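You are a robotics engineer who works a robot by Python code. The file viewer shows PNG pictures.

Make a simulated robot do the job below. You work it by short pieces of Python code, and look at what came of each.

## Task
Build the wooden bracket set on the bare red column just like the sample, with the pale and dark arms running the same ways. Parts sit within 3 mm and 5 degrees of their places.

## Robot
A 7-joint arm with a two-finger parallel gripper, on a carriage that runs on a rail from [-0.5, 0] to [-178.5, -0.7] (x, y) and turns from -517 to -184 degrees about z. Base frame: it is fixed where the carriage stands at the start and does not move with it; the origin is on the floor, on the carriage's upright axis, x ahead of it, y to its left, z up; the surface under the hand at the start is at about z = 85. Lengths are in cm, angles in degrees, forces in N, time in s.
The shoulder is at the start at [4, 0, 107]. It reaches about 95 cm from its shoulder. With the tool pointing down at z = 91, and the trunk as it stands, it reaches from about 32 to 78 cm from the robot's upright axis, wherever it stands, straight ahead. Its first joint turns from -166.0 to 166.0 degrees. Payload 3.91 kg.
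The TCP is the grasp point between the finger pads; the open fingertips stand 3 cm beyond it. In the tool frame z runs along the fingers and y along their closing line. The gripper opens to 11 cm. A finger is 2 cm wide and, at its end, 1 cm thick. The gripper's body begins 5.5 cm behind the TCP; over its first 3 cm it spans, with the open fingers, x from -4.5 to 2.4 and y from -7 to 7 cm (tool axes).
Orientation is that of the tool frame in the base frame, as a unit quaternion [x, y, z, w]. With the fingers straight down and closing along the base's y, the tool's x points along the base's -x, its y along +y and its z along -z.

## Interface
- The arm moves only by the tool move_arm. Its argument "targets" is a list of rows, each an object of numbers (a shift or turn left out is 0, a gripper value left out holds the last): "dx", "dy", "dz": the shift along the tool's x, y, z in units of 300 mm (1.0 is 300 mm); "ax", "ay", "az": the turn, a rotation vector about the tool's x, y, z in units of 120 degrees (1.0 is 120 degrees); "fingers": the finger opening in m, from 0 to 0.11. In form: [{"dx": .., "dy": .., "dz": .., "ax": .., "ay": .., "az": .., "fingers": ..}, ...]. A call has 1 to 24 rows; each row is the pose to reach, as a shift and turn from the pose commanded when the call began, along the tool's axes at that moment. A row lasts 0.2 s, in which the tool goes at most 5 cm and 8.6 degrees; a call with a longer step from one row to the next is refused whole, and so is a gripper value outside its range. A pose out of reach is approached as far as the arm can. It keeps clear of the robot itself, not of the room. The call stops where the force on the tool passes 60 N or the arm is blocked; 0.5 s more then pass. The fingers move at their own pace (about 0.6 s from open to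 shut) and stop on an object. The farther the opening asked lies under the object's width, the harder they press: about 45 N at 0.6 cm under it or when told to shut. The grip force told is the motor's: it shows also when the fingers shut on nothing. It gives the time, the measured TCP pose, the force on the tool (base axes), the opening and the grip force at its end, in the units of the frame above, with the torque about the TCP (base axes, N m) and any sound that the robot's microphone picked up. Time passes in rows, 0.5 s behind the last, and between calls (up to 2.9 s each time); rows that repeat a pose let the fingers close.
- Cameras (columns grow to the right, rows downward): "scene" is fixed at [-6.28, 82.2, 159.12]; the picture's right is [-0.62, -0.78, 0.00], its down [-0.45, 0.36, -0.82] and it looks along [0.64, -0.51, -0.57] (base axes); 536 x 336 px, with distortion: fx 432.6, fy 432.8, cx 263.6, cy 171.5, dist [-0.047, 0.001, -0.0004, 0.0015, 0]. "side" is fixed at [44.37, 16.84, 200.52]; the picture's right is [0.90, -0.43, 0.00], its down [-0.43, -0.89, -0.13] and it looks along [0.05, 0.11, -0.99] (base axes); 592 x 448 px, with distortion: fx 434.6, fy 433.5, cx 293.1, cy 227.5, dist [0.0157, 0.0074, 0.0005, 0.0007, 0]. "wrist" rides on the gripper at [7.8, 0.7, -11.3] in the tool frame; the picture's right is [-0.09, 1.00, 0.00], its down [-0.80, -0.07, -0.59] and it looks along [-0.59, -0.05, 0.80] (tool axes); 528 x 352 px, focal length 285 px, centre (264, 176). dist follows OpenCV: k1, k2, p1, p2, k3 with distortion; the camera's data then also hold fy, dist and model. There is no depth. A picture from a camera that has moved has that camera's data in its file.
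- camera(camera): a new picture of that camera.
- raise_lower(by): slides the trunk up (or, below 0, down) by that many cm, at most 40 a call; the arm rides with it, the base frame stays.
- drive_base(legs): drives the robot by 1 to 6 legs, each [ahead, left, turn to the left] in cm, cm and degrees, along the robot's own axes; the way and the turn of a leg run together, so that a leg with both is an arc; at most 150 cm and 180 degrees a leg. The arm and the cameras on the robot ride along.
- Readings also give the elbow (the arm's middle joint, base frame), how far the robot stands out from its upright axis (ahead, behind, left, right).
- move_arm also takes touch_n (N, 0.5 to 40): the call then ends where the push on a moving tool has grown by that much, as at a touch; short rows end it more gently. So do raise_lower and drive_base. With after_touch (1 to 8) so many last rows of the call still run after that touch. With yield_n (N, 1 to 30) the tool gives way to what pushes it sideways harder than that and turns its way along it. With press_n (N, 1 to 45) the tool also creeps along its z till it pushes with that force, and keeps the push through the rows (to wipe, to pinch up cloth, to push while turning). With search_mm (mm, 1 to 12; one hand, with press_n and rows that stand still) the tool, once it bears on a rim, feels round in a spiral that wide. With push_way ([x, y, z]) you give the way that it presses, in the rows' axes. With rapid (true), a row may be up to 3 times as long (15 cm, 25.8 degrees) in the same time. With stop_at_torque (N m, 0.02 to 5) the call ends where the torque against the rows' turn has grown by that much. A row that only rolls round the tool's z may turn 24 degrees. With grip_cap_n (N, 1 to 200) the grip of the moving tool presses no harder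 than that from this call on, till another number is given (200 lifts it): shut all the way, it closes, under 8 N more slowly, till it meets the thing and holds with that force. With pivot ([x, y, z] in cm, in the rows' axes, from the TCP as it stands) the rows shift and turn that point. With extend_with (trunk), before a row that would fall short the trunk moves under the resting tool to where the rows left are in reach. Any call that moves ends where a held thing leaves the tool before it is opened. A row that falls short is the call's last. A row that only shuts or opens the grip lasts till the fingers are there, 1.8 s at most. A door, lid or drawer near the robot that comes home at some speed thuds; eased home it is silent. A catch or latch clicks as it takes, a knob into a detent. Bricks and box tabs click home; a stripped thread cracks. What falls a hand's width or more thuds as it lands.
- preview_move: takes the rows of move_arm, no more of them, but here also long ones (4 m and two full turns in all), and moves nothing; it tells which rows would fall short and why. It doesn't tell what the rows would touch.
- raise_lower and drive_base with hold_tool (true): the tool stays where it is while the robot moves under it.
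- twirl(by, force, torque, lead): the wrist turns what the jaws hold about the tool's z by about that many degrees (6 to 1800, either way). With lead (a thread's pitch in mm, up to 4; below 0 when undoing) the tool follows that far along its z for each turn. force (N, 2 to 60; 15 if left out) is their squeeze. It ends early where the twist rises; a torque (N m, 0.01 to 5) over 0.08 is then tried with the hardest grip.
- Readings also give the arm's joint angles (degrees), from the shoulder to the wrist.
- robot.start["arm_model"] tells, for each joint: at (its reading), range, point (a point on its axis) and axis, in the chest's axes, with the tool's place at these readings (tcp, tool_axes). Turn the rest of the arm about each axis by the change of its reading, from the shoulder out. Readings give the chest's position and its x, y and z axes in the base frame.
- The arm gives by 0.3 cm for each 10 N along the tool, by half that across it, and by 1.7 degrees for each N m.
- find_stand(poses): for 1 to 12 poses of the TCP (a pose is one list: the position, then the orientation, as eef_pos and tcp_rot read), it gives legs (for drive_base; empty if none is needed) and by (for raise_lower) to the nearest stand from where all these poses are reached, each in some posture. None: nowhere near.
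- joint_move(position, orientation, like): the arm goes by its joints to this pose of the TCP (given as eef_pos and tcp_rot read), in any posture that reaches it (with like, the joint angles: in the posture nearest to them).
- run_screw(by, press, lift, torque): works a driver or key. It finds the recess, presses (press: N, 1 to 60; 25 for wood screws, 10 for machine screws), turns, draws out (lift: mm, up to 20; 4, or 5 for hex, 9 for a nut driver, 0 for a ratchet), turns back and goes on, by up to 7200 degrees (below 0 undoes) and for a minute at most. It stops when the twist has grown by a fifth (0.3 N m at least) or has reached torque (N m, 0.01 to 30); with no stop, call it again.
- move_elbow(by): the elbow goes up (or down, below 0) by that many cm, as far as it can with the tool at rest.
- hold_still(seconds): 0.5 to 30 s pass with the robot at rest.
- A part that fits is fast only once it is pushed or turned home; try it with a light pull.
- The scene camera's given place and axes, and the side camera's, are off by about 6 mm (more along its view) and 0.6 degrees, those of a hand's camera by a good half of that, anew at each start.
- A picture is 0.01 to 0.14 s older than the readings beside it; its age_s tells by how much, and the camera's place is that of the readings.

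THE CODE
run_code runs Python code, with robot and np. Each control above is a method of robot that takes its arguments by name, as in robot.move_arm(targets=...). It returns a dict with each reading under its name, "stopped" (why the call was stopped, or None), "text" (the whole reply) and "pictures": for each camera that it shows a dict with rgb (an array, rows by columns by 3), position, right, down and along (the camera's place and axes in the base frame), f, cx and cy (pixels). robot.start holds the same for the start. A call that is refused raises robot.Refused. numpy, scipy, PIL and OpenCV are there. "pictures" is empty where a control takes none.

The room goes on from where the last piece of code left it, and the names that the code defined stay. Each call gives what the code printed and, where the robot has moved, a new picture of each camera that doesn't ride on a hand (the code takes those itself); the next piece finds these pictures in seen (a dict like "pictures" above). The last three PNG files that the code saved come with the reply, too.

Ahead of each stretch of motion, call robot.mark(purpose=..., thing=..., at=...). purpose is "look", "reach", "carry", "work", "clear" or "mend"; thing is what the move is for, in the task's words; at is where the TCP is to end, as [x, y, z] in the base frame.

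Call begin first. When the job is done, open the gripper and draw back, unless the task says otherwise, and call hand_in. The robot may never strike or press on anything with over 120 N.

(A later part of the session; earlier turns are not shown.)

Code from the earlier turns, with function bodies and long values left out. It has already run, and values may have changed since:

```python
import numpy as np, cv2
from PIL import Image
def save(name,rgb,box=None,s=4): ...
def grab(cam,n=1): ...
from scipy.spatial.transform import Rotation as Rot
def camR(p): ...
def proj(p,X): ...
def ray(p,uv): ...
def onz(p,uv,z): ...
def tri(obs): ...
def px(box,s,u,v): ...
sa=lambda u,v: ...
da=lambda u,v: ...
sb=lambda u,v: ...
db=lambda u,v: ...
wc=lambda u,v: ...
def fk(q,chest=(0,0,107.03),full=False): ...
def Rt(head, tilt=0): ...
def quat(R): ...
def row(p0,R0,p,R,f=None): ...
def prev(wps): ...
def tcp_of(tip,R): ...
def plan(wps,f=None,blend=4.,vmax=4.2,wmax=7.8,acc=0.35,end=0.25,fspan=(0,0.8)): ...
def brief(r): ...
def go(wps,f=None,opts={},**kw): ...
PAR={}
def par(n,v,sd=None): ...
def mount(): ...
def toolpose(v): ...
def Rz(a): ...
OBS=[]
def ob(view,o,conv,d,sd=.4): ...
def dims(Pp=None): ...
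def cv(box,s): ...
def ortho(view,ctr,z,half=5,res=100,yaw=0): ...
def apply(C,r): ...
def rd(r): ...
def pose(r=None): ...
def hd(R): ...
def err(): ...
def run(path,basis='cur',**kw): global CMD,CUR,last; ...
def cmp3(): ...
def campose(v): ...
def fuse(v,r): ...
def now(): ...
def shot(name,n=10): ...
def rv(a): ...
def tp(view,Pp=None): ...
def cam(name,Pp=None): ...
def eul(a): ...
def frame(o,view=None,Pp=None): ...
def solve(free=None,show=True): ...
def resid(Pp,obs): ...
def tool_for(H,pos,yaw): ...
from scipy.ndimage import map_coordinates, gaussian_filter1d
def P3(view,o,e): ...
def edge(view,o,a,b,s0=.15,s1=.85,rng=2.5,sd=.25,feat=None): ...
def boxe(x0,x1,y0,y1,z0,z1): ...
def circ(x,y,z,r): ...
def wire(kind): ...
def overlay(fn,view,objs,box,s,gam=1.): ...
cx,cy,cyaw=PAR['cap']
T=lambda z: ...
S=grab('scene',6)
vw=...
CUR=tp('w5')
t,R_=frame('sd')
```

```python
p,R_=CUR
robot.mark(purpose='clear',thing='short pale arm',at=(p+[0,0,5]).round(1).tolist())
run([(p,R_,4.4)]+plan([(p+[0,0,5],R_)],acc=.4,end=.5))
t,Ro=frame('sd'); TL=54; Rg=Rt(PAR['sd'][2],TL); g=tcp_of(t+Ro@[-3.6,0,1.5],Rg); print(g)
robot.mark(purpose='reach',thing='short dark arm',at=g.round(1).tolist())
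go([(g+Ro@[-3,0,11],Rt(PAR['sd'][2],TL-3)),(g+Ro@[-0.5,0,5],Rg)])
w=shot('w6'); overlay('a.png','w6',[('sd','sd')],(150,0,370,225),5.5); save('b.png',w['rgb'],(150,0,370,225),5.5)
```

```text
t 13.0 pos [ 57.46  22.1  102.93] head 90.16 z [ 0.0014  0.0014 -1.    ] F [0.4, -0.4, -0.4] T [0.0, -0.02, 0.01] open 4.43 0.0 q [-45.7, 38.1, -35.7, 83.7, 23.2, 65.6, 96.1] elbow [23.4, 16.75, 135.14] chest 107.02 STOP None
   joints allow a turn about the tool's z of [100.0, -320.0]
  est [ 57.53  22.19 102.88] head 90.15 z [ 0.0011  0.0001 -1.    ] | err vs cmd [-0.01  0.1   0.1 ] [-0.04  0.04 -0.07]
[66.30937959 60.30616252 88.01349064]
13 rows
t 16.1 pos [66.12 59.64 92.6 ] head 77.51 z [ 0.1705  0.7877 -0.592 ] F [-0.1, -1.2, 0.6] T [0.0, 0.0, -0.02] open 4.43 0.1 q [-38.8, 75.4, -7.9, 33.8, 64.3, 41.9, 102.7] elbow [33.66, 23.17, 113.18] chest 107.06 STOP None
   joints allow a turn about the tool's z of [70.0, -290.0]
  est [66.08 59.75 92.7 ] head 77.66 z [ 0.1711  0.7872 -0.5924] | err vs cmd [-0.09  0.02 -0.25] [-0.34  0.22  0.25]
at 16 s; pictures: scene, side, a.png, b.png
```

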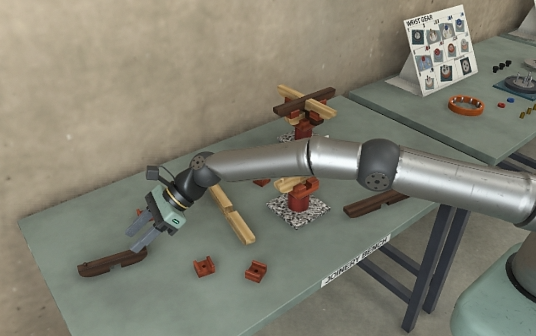

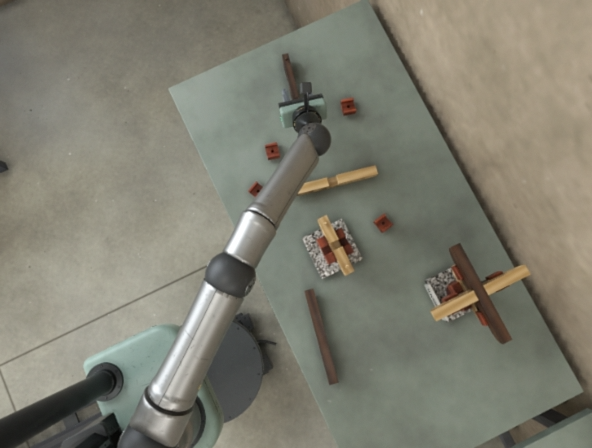

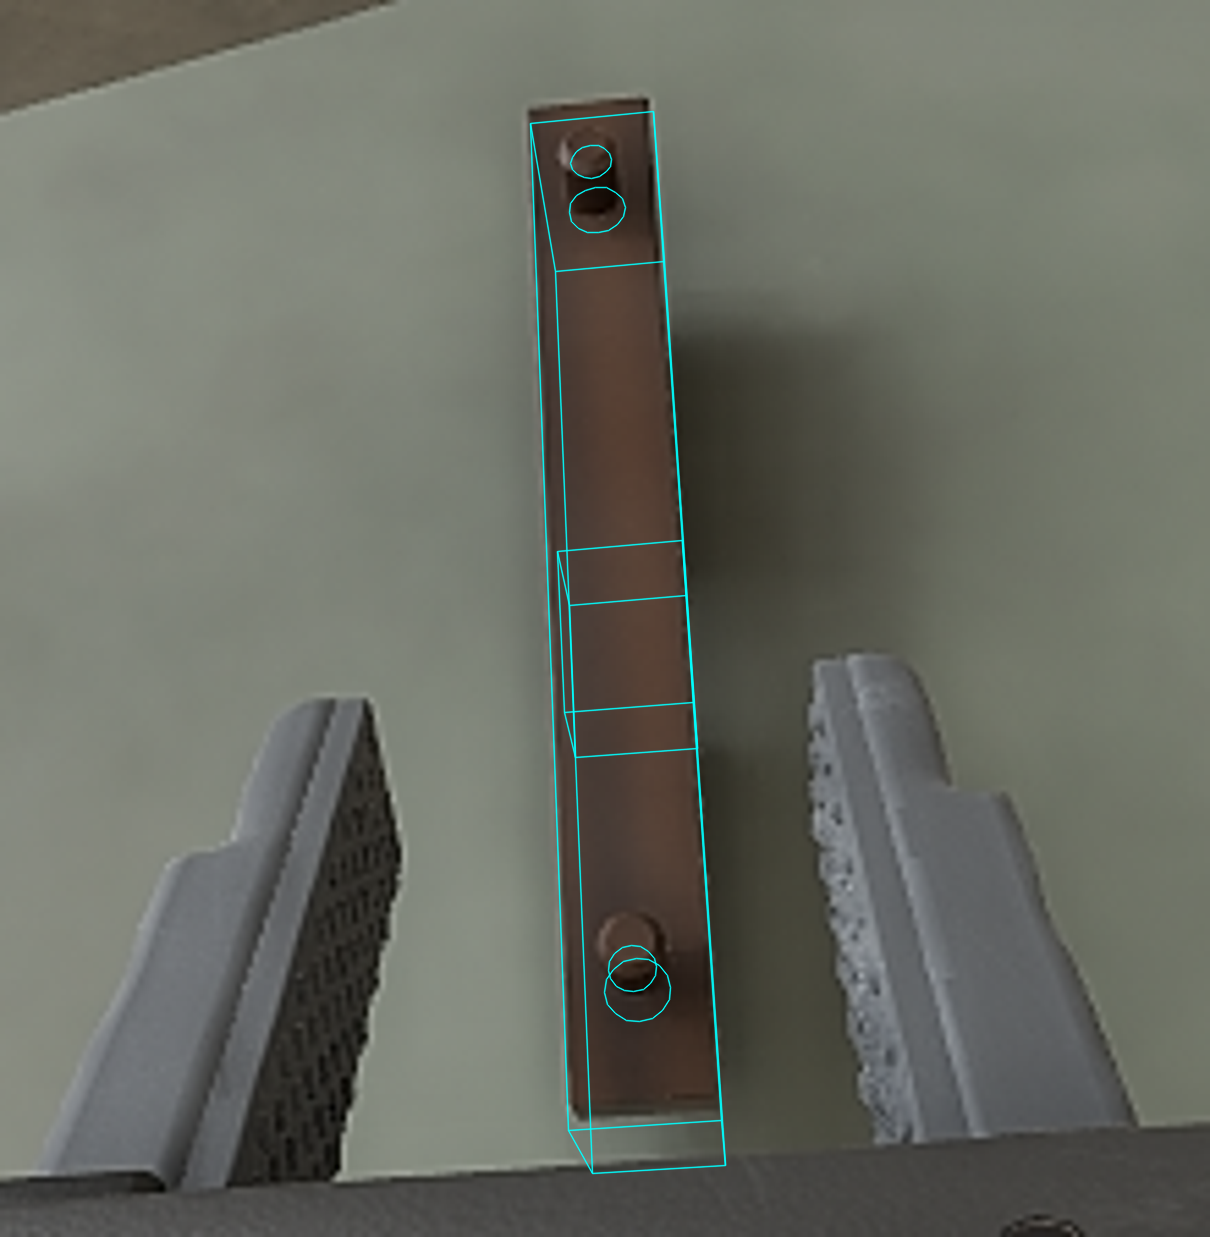

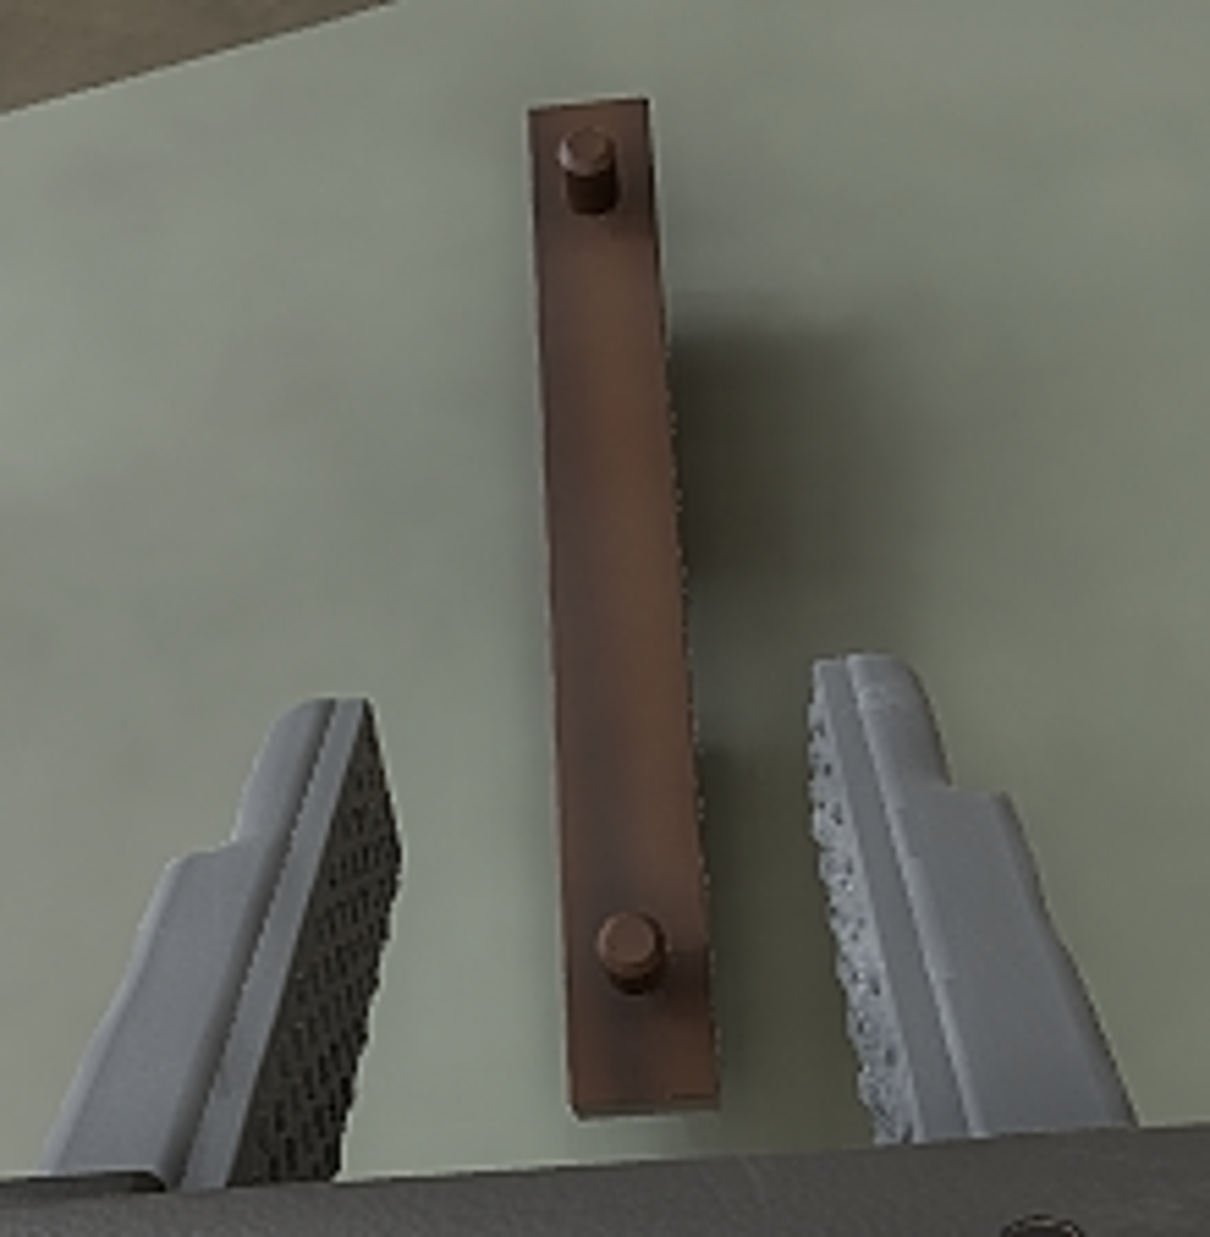

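```python
par('wd',1.8,.1)
OBS[:]=[(o[0],o[1],o[2].replace('w/2','wd/2'),compile(o[2].replace('w/2','wd/2'),'e','eval'),o[4],o[5]) if o[1]=='sd' else o for o in OBS]
c=cv((150,0),5.5)
ob('w6','sd',c,{'Ls/2,wd/2,h':(527,108),'Ls/2,-wd/2,h':(650,97),'-Ls/2,wd/2,h':(568,1106),'-Ls/2,-wd/2,h':(720,1097),'po,0,h+ph':(587,145),'-po,0,h+ph':(630,938)})
edge('w6','sd','Ls/2,wd/2,h','-Ls/2,wd/2,h',.03,.97); edge('w6','sd','Ls/2,-wd/2,h','-Ls/2,-wd/2,h',.03,.97)
solve(show=['cw','cap','sd','b2','v_w6'])
overlay('a.png','w6',[('sd','sd'),('b2','b')],(0,0,528,352),2.5)
```

```text
edge w6 sd Ls/2,wd/2,h > -Ls/2,wd/2,h [(0.0, 61), (-0.3, 58)]
  edge w6 sd Ls/2,-wd/2,h > -Ls/2,-wd/2,h [(0.6, 23), (1.3, 10)]
cw [ 0.24 -0.06 -0.22 -0.04  0.09  0.04] +- [0.03 0.04 0.05 0.09 0.08 0.08]
sd [67.67 66.45 77.42] +- [0.04 0.07 0.14]
b2 [ 78.77  53.34 -13.97] +- [0.1  0.09 1.73]
cap [57.5  20.11  0.4 ] +- [0.03 0.03 0.12]
v_w6 [ 0.   -0.02  0.    0.01 -0.   -0.  ] +- [0.04 0.04 0.04 0.06 0.06 0.06]
zt 84.76(0.08), w 2.39(0.01), h 3.04(0.05), Ls 14.92(0.05), Ll 23.98(0.05), nw 1.97(0.02), po 5.79(0.02), ph 0.89(0.03), bl 3.38(0.02), bw 3.78(0.02), bf 1.22(0.04), bh 2.13(0.03), bc 2.50(0.03), cs_ 6.77(0.02), cc 2.52(0.14), ct 9.80(0.04), cf 8.50(1.00), fz 2.98(0.05), fw 0.91(0.02), cx_ 1.96(0.03), cb 7.05(0.05), wd 1.75(0.02)
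rms 0.65
  out ('w0', 'sp', 'Ls/2,w/2,h') [1.7 1. ]
  out ('w6', 'sd', '(Ls/2)*0.2650+(-Ls/2)*0.7350,-wd/2,h') [-0.7  0. ]
at 16 s; pictures: a.png
```

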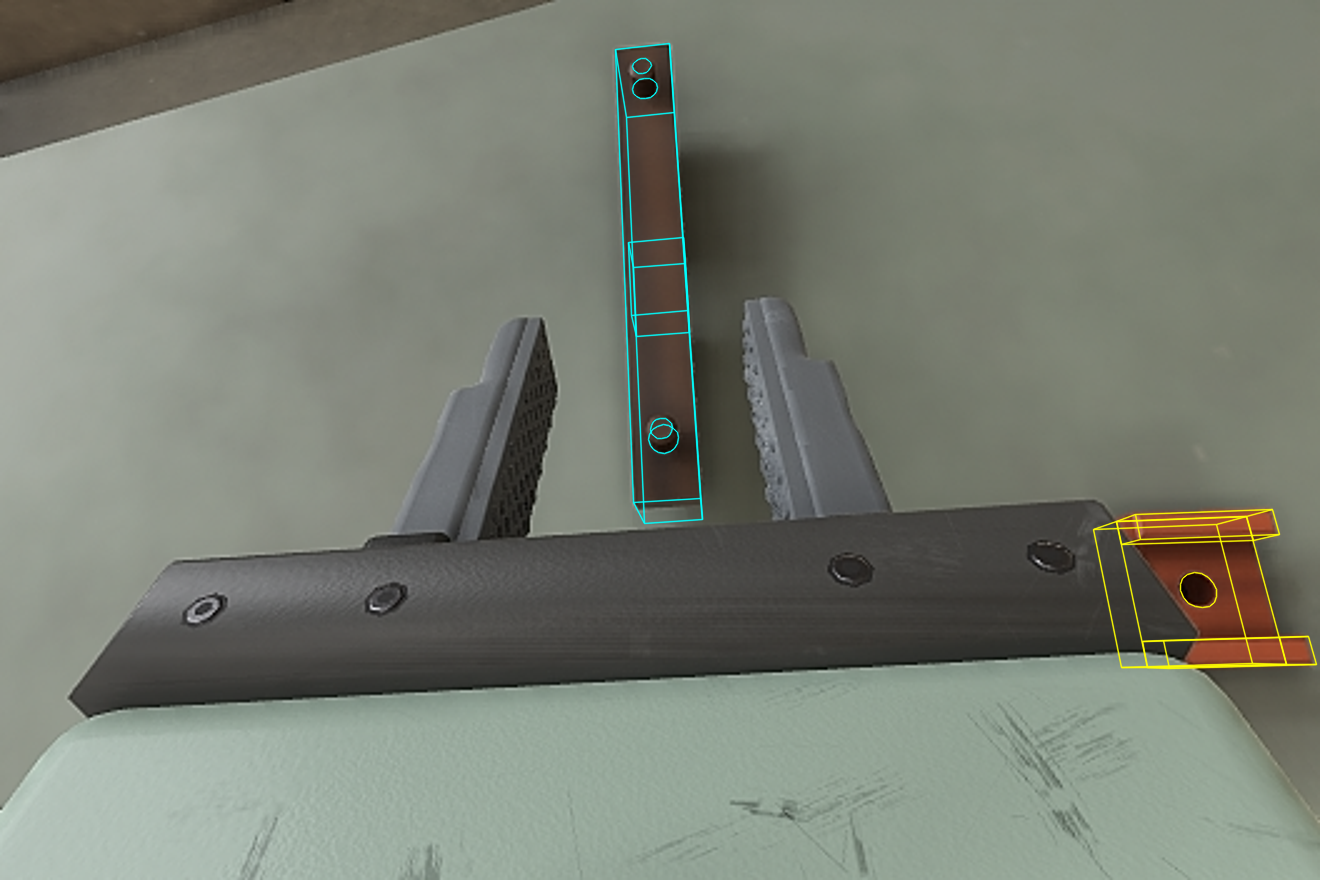

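```python
ob('w6','b2',cv((0,0),2.5),{'0,0,bf':(1198,590),'bl/2,bw/2,bh':(1272,510),'bl/2,-bw/2,bh':(1315,664),'bl/2,-bc/2,bh':(1308,636),'-bl/2,bw/2,bh':(1136,514)},.7)
CUR=tp('w6')
t,Ro=frame('sd'); Rg=Rt(PAR['sd'][2],TL); g=tcp_of(t+Ro@[-3.65,0,1.55],Rg); print(g)
run(plan([(g,Rg)],f=3.8,vmax=2.5)+[(g,Rg,3.8),(g,Rg,0)])
w=shot('w7'); overlay('a.png','w7',[('sd','sd')],(150,0,370,225),5.5); save('b.png',w['rgb'],(150,0,370,225),5.5)
```

```text
[66.3489219  60.51608147 88.07369582]
t 18.0 pos [66.2  60.64 88.16] head 77.16 z [ 0.1832  0.7882 -0.5875] F [-0.6, 1.2, -0.4] T [0.03, 0.03, 0.04] open 1.66 45.1 q [-38.8, 82.8, -7.5, 26.0, 64.0, 40.7, 103.7] elbow [34.0, 23.78, 108.34] chest 107.06 STOP None
   mean force [0.15, -0.41, 0.02]
   joints allow a turn about the tool's z of [70.0, -280.0]
  est [66.22 60.66 88.19] head 77.17 z [ 0.1804  0.7897 -0.5863] | err vs cmd [-0.24  0.12 -0.13] [-0.24  0.15 -0.  ]
at 18 s; pictures: scene, side, a.png, b.png
```

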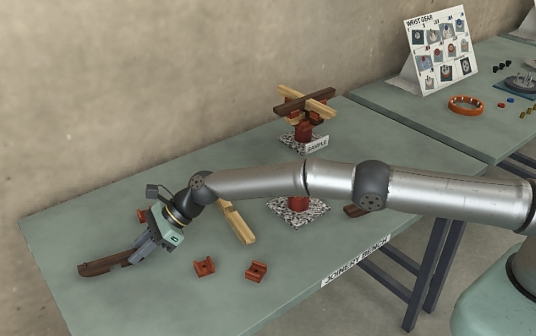

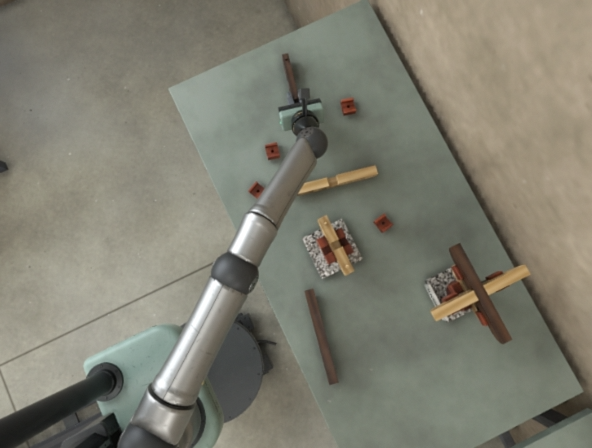

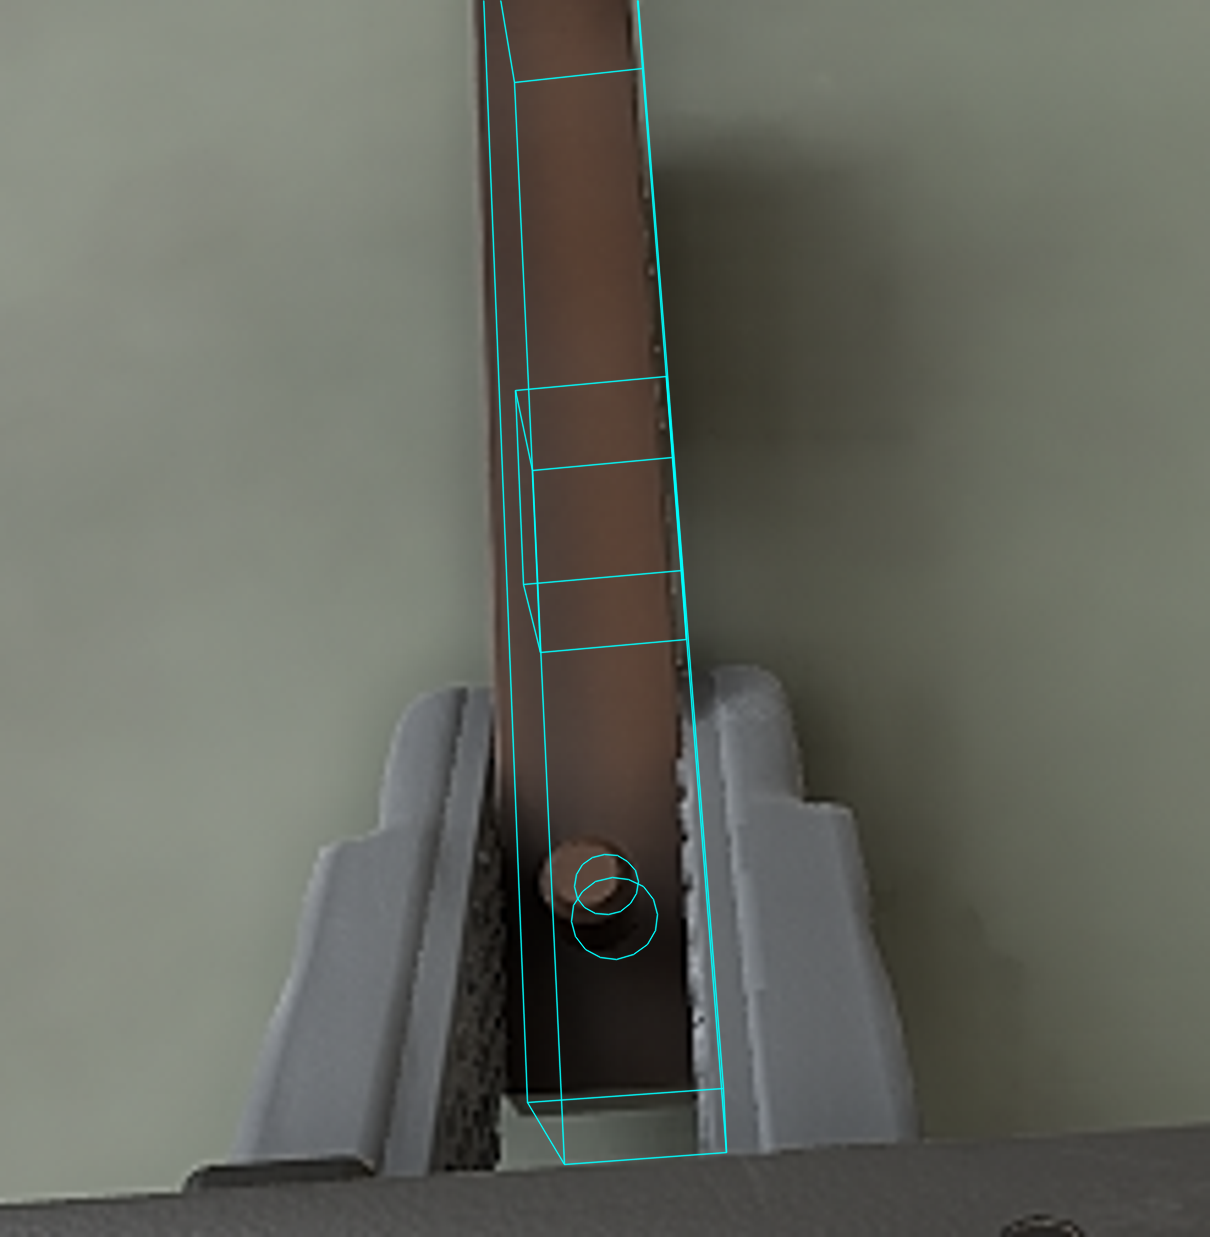

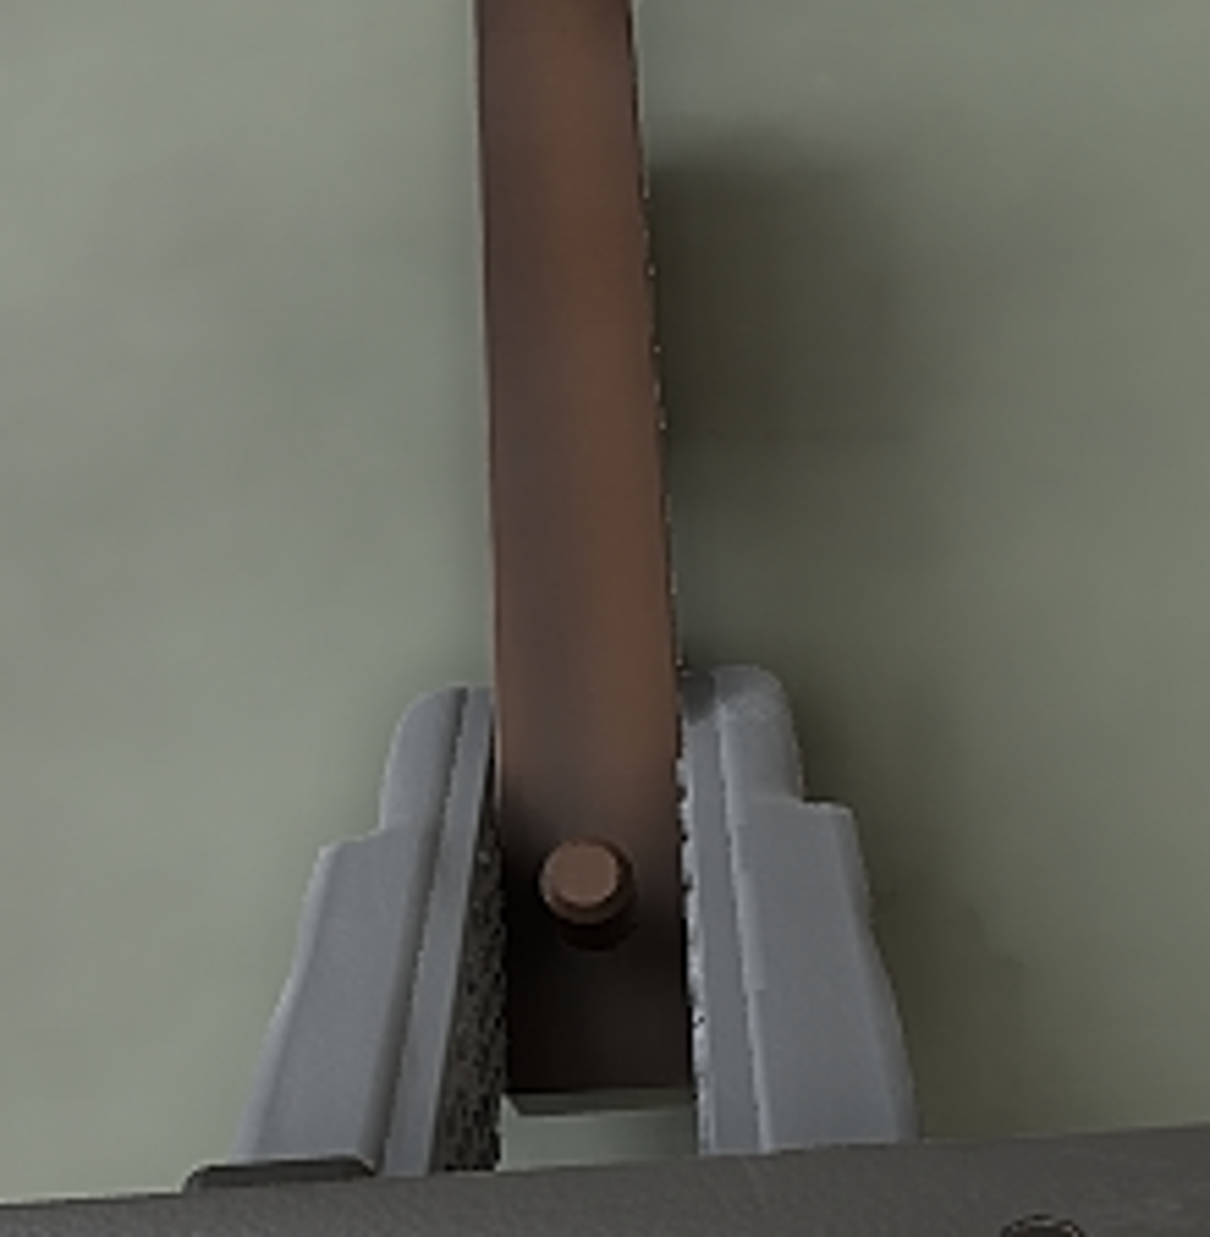

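```python
def held_from(H,o,view,sd=[.1,.03,.1,.3,.3,.3],square=True):
    p,Rr=tp(view); t,Ro=frame(o,view); v=Rr.T@(t-p); a=Rot.from_matrix(np.diag([1,-1,-1.])@Rr.T@Ro).as_euler('ZYX',degrees=True); print('in hand',v.round(2),a.round(2))
    if square: v[1]=0; a[0]=90*round(a[0]/90); a[2]=0
    par(H,np.r_[v,a],sd)
held_from('Hsd','sd','w7',[.08,.04,.08,.3,.12,.3])
c=cv((150,0),5.5)
ob('w7','Hsd',c,{'-po,0,h+ph':(584,876),'-Ls/2,wd/2,h':(503,1095),'-Ls/2,-wd/2,h':(694,1085)})
edge('w7','Hsd','4,wd/2,h','-4,wd/2,h',.03,.9); edge('w7','Hsd','4,-wd/2,h','-4,-wd/2,h',.03,.9,feat='red')
solve(['Hsd'])
CUR=tp('w7'); cx,cy,cyaw=PAR['cap']; ZF=93.37
ph_,Rh=tool_for('Hsd',[cx,cy,ZF+3.6],0.3); print(ph_)
p=CUR[0]
pth=plan([(p+[-1.5,-3,10],Rt(75,TL)),(np.array([57,37,105.]),Rt(33,TL)),(ph_+[0,0,3.5],Rh),(ph_,Rh)],blend=[5,10,2]); print(len(pth))
r=prev([x[:2] for x in pth])
if 'every row' in r['text']:
    robot.mark(purpose='carry',thing='short dark arm',at=(ph_-[0,0,3.6]).round(1).tolist())
    run(pth,basis='cmd')
    par('A1',[57.52,20.11,90.2,ZF],[.06,.05,.5,.08])
    w=shot('w8'); overlay('a.png','w8',[('cap','cap'),('Hsd','sd'),('A1','sp')],(110,0,410,225),4.2); save('b.png',w['rgb'],(110,0,410,225),4.2)
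```

```text
in hand [0.72 0.13 6.84] [ 0.43 54.1   0.41]
  edge w7 Hsd 4,wd/2,h > -4,wd/2,h [(-0.1, 64), (-0.2, 52)]
  edge w7 Hsd 4,-wd/2,h > -4,-wd/2,h [(-0.2, 5), (-0.2, 6)]
Hsd [ 0.77 -0.02  6.88 -0.59 54.12 -0.07] +- [0.04 0.02 0.05 0.18 0.12 0.28]

rms 0.92
  out ('w7', 'Hsd', '-Ls/2,-wd/2,h') [ 1.  -0.3]
[ 51.4753837   20.05010071 100.37724004]
16
every row is in reach
t 21.7 pos [ 51.4   20.08 100.56] head 1.91 z [ 0.8079  0.0055 -0.5892] F [-0.2, -0.4, -0.8] T [-0.01, 0.0, 0.02] open 1.66 44.7 q [-93.6, 46.3, -75.4, 131.8, 145.2, 18.4, 80.9] elbow [6.1, 28.23, 132.79] chest 107.05 STOP None
   joints allow a turn about the tool's z of [110.0, -270.0]
  est [ 51.54  20.14 100.64] head 0.98 z [ 0.808   0.0065 -0.5891] | err vs cmd [0.06 0.09 0.26] [-0.31  0.21  0.33]
at 22 s; pictures: scene, side, a.png, b.png
```

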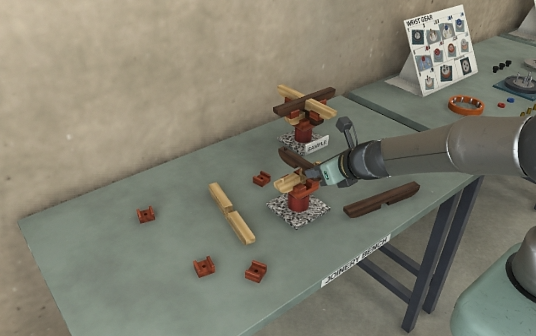

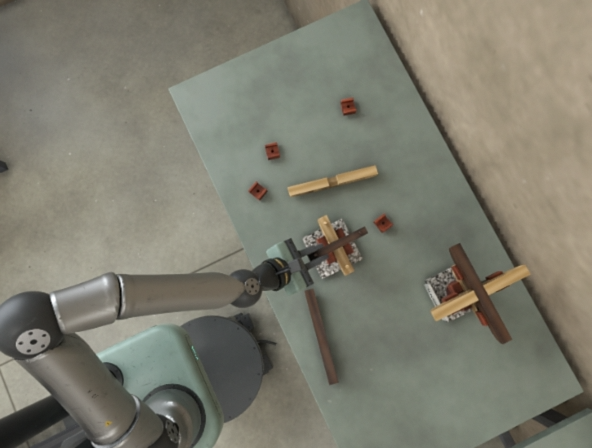

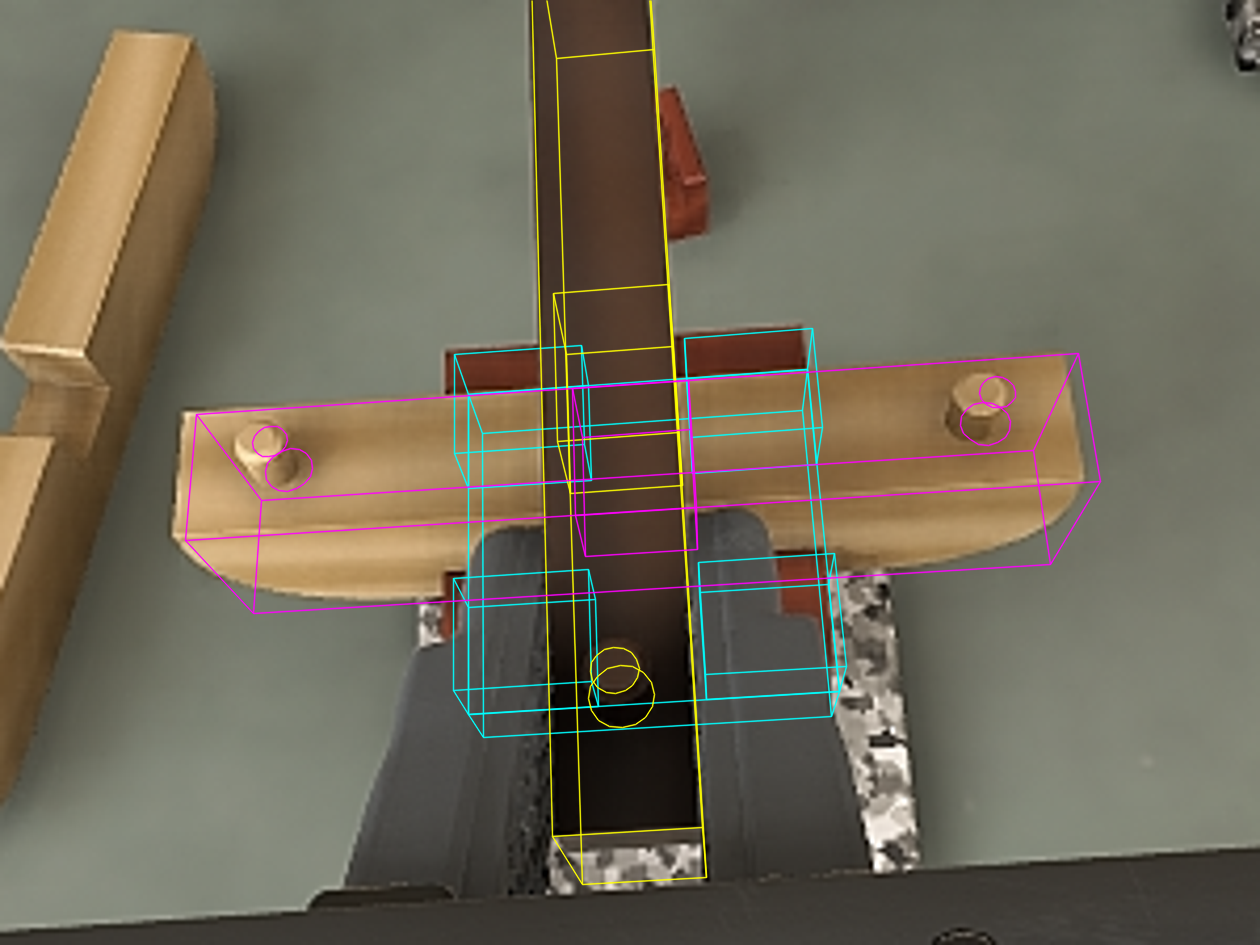

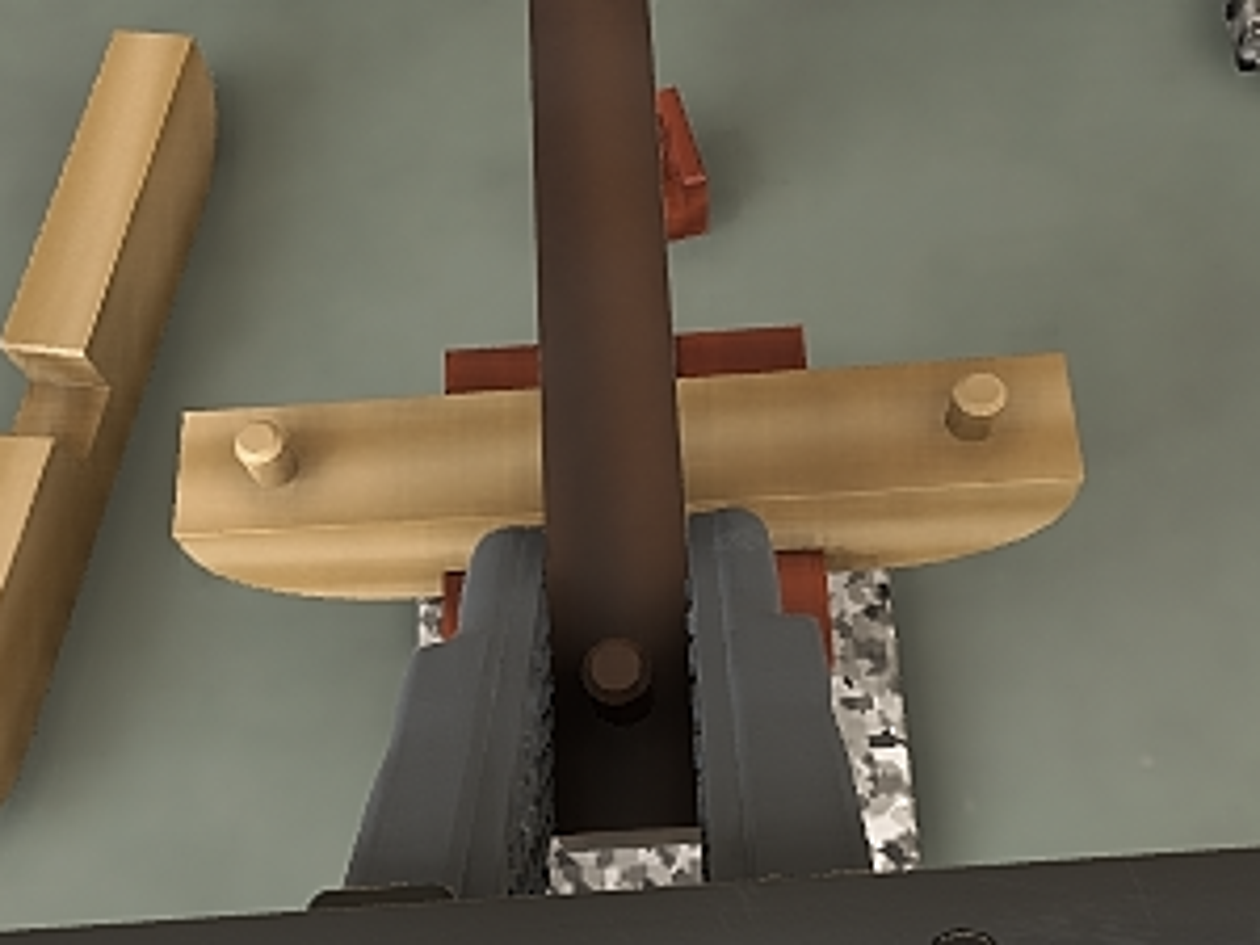

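```python
c=cv((110,0),4.2)
ob('w8','A1',c,{'Ls/2,-w/2,h':(182,411),'Ls/2,w/2,h':(172,538),'-Ls/2,-w/2,h':(1063,351),'-Ls/2,w/2,h':(1086,478),'po,0,h+ph':(256,437),'-po,0,h+ph':(982,389)})
ob('w8','cap',c,{'cs_/2,cs_/2,ct':(445,351),'cs_/2,-cs_/2,ct':(803,324),'-cc/2,cs_/2,ct':(443,573),'-cc/2,-cs_/2,ct':(823,549)})
ob('w8','lp',c,{'Ll/2,w/2,h':(116,30),'Ll/2,-w/2,h':(192,36),'nl/2,w/2,h':(2,346),'nl/2,-w/2,h':(86,352),'-nl/2,-w/2,h':(53,438),'nl/2,-w/2,h/2':(109,388)},.5); par('nl',2.55,.2)
OBS[:]=[o for o in OBS if not(o[1]=='Hsd' and '-wd' in o[2])]
ob('w8','Hsd',c,{'-po,0,h+ph':(614,669),'-Ls/2,wd/2,h':(552,835),'-Ls/2,-wd/2,h':(701,828)},.5)
edge('w8','Hsd','4,wd/2,h','-2.5,wd/2,h',.02,.55); edge('w8','Hsd','4,wd/2,h','-2.5,wd/2,h',.75,.95);  edge('w8','Hsd','4.4,-wd/2,h','3.2,-wd/2,h',0,1); edge('w8','Hsd','1.0,-wd/2,h','0,-wd/2,h',0,1); edge('w8','Hsd','-1,-wd/2,h','-2.4,-wd/2,h',0,1)
edge('w8','A1','Ls/2,-w/2,h','-Ls/2,-w/2,h',.02,.28,feat='yel'); edge('w8','A1','Ls/2,-w/2,h','-Ls/2,-w/2,h',.74,.98,feat='yel')
solve(show=['cw','cap','A1','Hsd','v_w8','lp','b2'])
def rep(o,view=None):
    t,R_=frame(o,view); print(o,view,t.round(3),Rot.from_matrix(R_).as_euler('ZYX',degrees=True).round(2))
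rep('Hsd','w8'); rep('Hsd','w7'); rep('sd')
overlay('a.png','w8',[('cap','cap'),('Hsd','sd'),('A1','sp')],(140,0,380,225),5)
```

```text
edge w8 Hsd 4,wd/2,h > -2.5,wd/2,h [(0.6, 95), (0.5, 83)]
  edge w8 Hsd 4,wd/2,h > -2.5,wd/2,h [(-0.1, 29), (0.2, 96)]
  edge w8 Hsd 4.4,-wd/2,h > 3.2,-wd/2,h [(0.2, 74), (0.1, 77)]
  edge w8 Hsd 1.0,-wd/2,h > 0,-wd/2,h [(-0.2, 42), (-0.2, 94)]
  edge w8 Hsd -1,-wd/2,h > -2.4,-wd/2,h [(-0.2, 34), (-0.5, 82)]
  edge w8 A1 Ls/2,-w/2,h > -Ls/2,-w/2,h [(-0.7, 22), (-0.6, 20)]
  edge w8 A1 Ls/2,-w/2,h > -Ls/2,-w/2,h [(-0.6, 21), (-0.5, 22)]
cw [ 0.26 -0.03 -0.26 -0.01  0.07  0.03] +- [0.03 0.03 0.04 0.08 0.07 0.07]
lp [ 65.48  36.12 -11.19] +- [0.05 0.05 0.19]
b2 [ 78.77  53.32 -14.24] +- [0.06 0.05 0.55]
cap [57.52 20.14  0.39] +- [0.02 0.03 0.1 ]
Hsd [ 0.78 -0.    6.84 -0.35 54.11 -0.06] +- [0.05 0.02 0.06 0.17 0.12 0.27]
A1 [57.52 20.18 90.17 93.38] +- [0.03 0.03 0.12 0.05]
v_w8 [-0.03 -0.15 -0.01 -0.01 -0.01 -0.01] +- [0.03 0.04 0.03 0.06 0.06 0.06]
zt 84.79(0.05), w 2.39(0.01), h 3.04(0.04), Ls 14.93(0.04), Ll 23.98(0.05), nw 1.97(0.02), po 5.79(0.02), ph 0.91(0.02), bl 3.38(0.02), bw 3.77(0.02), bf 1.22(0.03), bh 2.14(0.03), bc 2.50(0.03), cs_ 6.77(0.02), cc 2.50(0.06), ct 9.82(0.04), cf 8.50(1.00), fz 2.95(0.04), fw 0.91(0.02), cx_ 1.96(0.03), cb 7.07(0.04), wd 1.77(0.01), nl 2.55(0.07)
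rms 0.64
  out ('w1', 'tool', 'fw,3,fz') [-1.6  0.2]
  out ('w0', 'sp', 'Ls/2,w/2,h') [1.7 1. ]
  out ('w6', 'sd', '(Ls/2)*0.2650+(-Ls/2)*0.7350,-wd/2,h') [-0.8  0. ]
Hsd w8 [57.498 20.049 97.23 ] [ 0.76  0.19 -0.5 ]
Hsd w7 [67.554 66.51  84.812] [76.96  0.01  0.17]
sd None [67.675 66.413 84.792] [77.44  0.    0.  ]
at 22 s; pictures: a.png
```

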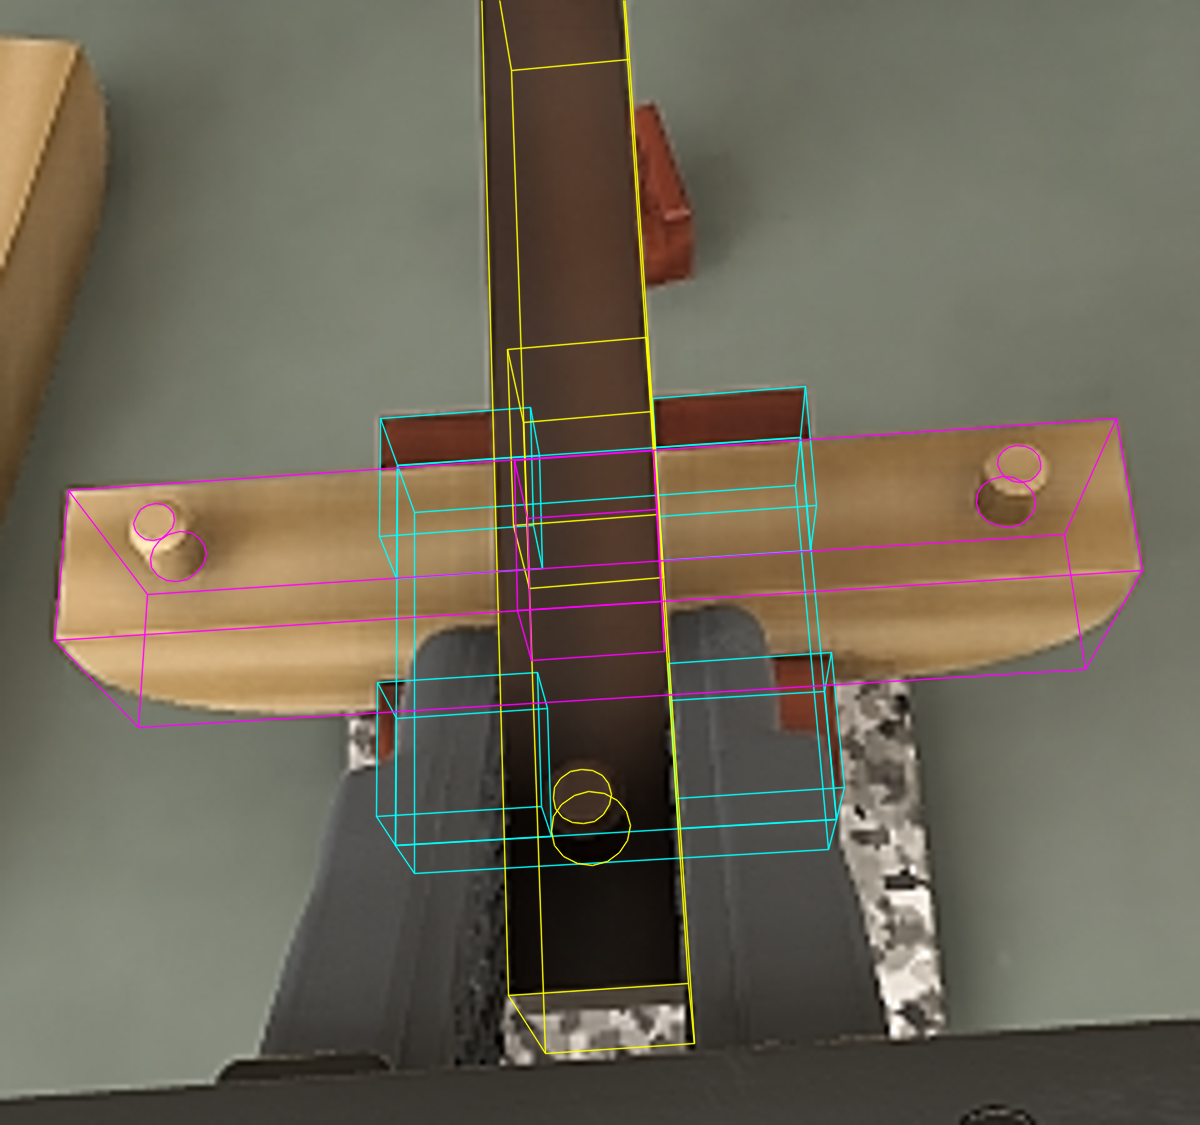

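```python
CUR=tp('w8')
T=lambda z:tool_for('Hsd',[57.52,20.16,z],0.3)
run([(*T(z),None) for z in (96.8,96.35,95.9,95.5,95.15,94.85,94.55,94.25,93.95,93.7,93.45,93.25,93.1,92.95,92.8)],touch_n=7)
w=shot('w9'); rep('Hsd','w9')
def fitA1(vw):
    edge(vw,'A1','Ls/2,-w/2,h','-Ls/2,-w/2,h',.02,.25,feat='yel',rng=4); edge(vw,'A1','Ls/2,-w/2,h','-Ls/2,-w/2,h',.77,.98,feat='yel',rng=4)
    edge(vw,'A1','Ls/2,-w/2,h','Ls/2,w/2,h',feat='yel',rng=4); edge(vw,'A1','-Ls/2,-w/2,h','-Ls/2,w/2,h',feat='yel',rng=4)
fitA1('w9'); solve(['v_w9']); rep('Hsd','w9')
overlay('a.png','w9',[('cap','cap'),('Hsd','sd'),('A1','sp')],(110,0,410,225),4.2)
S=grab('scene',6); save('b.png',S['rgb'],(260,135,350,215),10)
```

```text
t 24.9 pos [51.59 20.28 96.59] head 0.79 z [ 0.8132  0.0064 -0.582 ] F [0.8, -0.3, 0.8] T [0.0, -0.01, -0.02] open 1.66 44.8 q [-92.2, 56.3, -73.9, 132.4, 148.3, 25.2, 86.6] elbow [6.38, 32.33, 127.05] chest 106.99 STOP stopped in row 14: the force on the tool changed by as much as was asked; the commanded pose now lies on the row's line, as far along as the tool got
   joints allow a turn about the tool's z of [100.0, -200.0]
   stopped in row 14 the force on the tool changed by as much as was asked; the commanded pose now lies on the row's line, as far along as the tool got
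  est [51.64 20.22 96.64] head 0.53 z [ 0.8143  0.0061 -0.5804] | err vs cmd [0.13 0.02 0.71] [-0.23 -0.2   0.34]
Hsd w9 [57.659 20.267 93.301] [ 0.32 -0.41  0.09]
  edge w9 A1 Ls/2,-w/2,h > -Ls/2,-w/2,h [(0.1, 21), (-0.0, 24)]
  edge w9 A1 Ls/2,-w/2,h > -Ls/2,-w/2,h [(-0.6, 25), (-0.6, 23)]
  edge w9 A1 Ls/2,-w/2,h > Ls/2,w/2,h [(0.9, 14), (0.9, 16)]
  edge w9 A1 -Ls/2,-w/2,h > -Ls/2,w/2,h [(2.9, 23), (2.9, 25)]
v_w9 [-0.09 -0.11  0.08  0.04 -0.01 -0.08] +- [0.02 0.01 0.01 0.06 0.06 0.06]

rms 0.43
Hsd w9 [57.572 20.155 93.382] [ 0.24 -0.42  0.13]
at 25 s; pictures: scene, side, a.png, b.png
```

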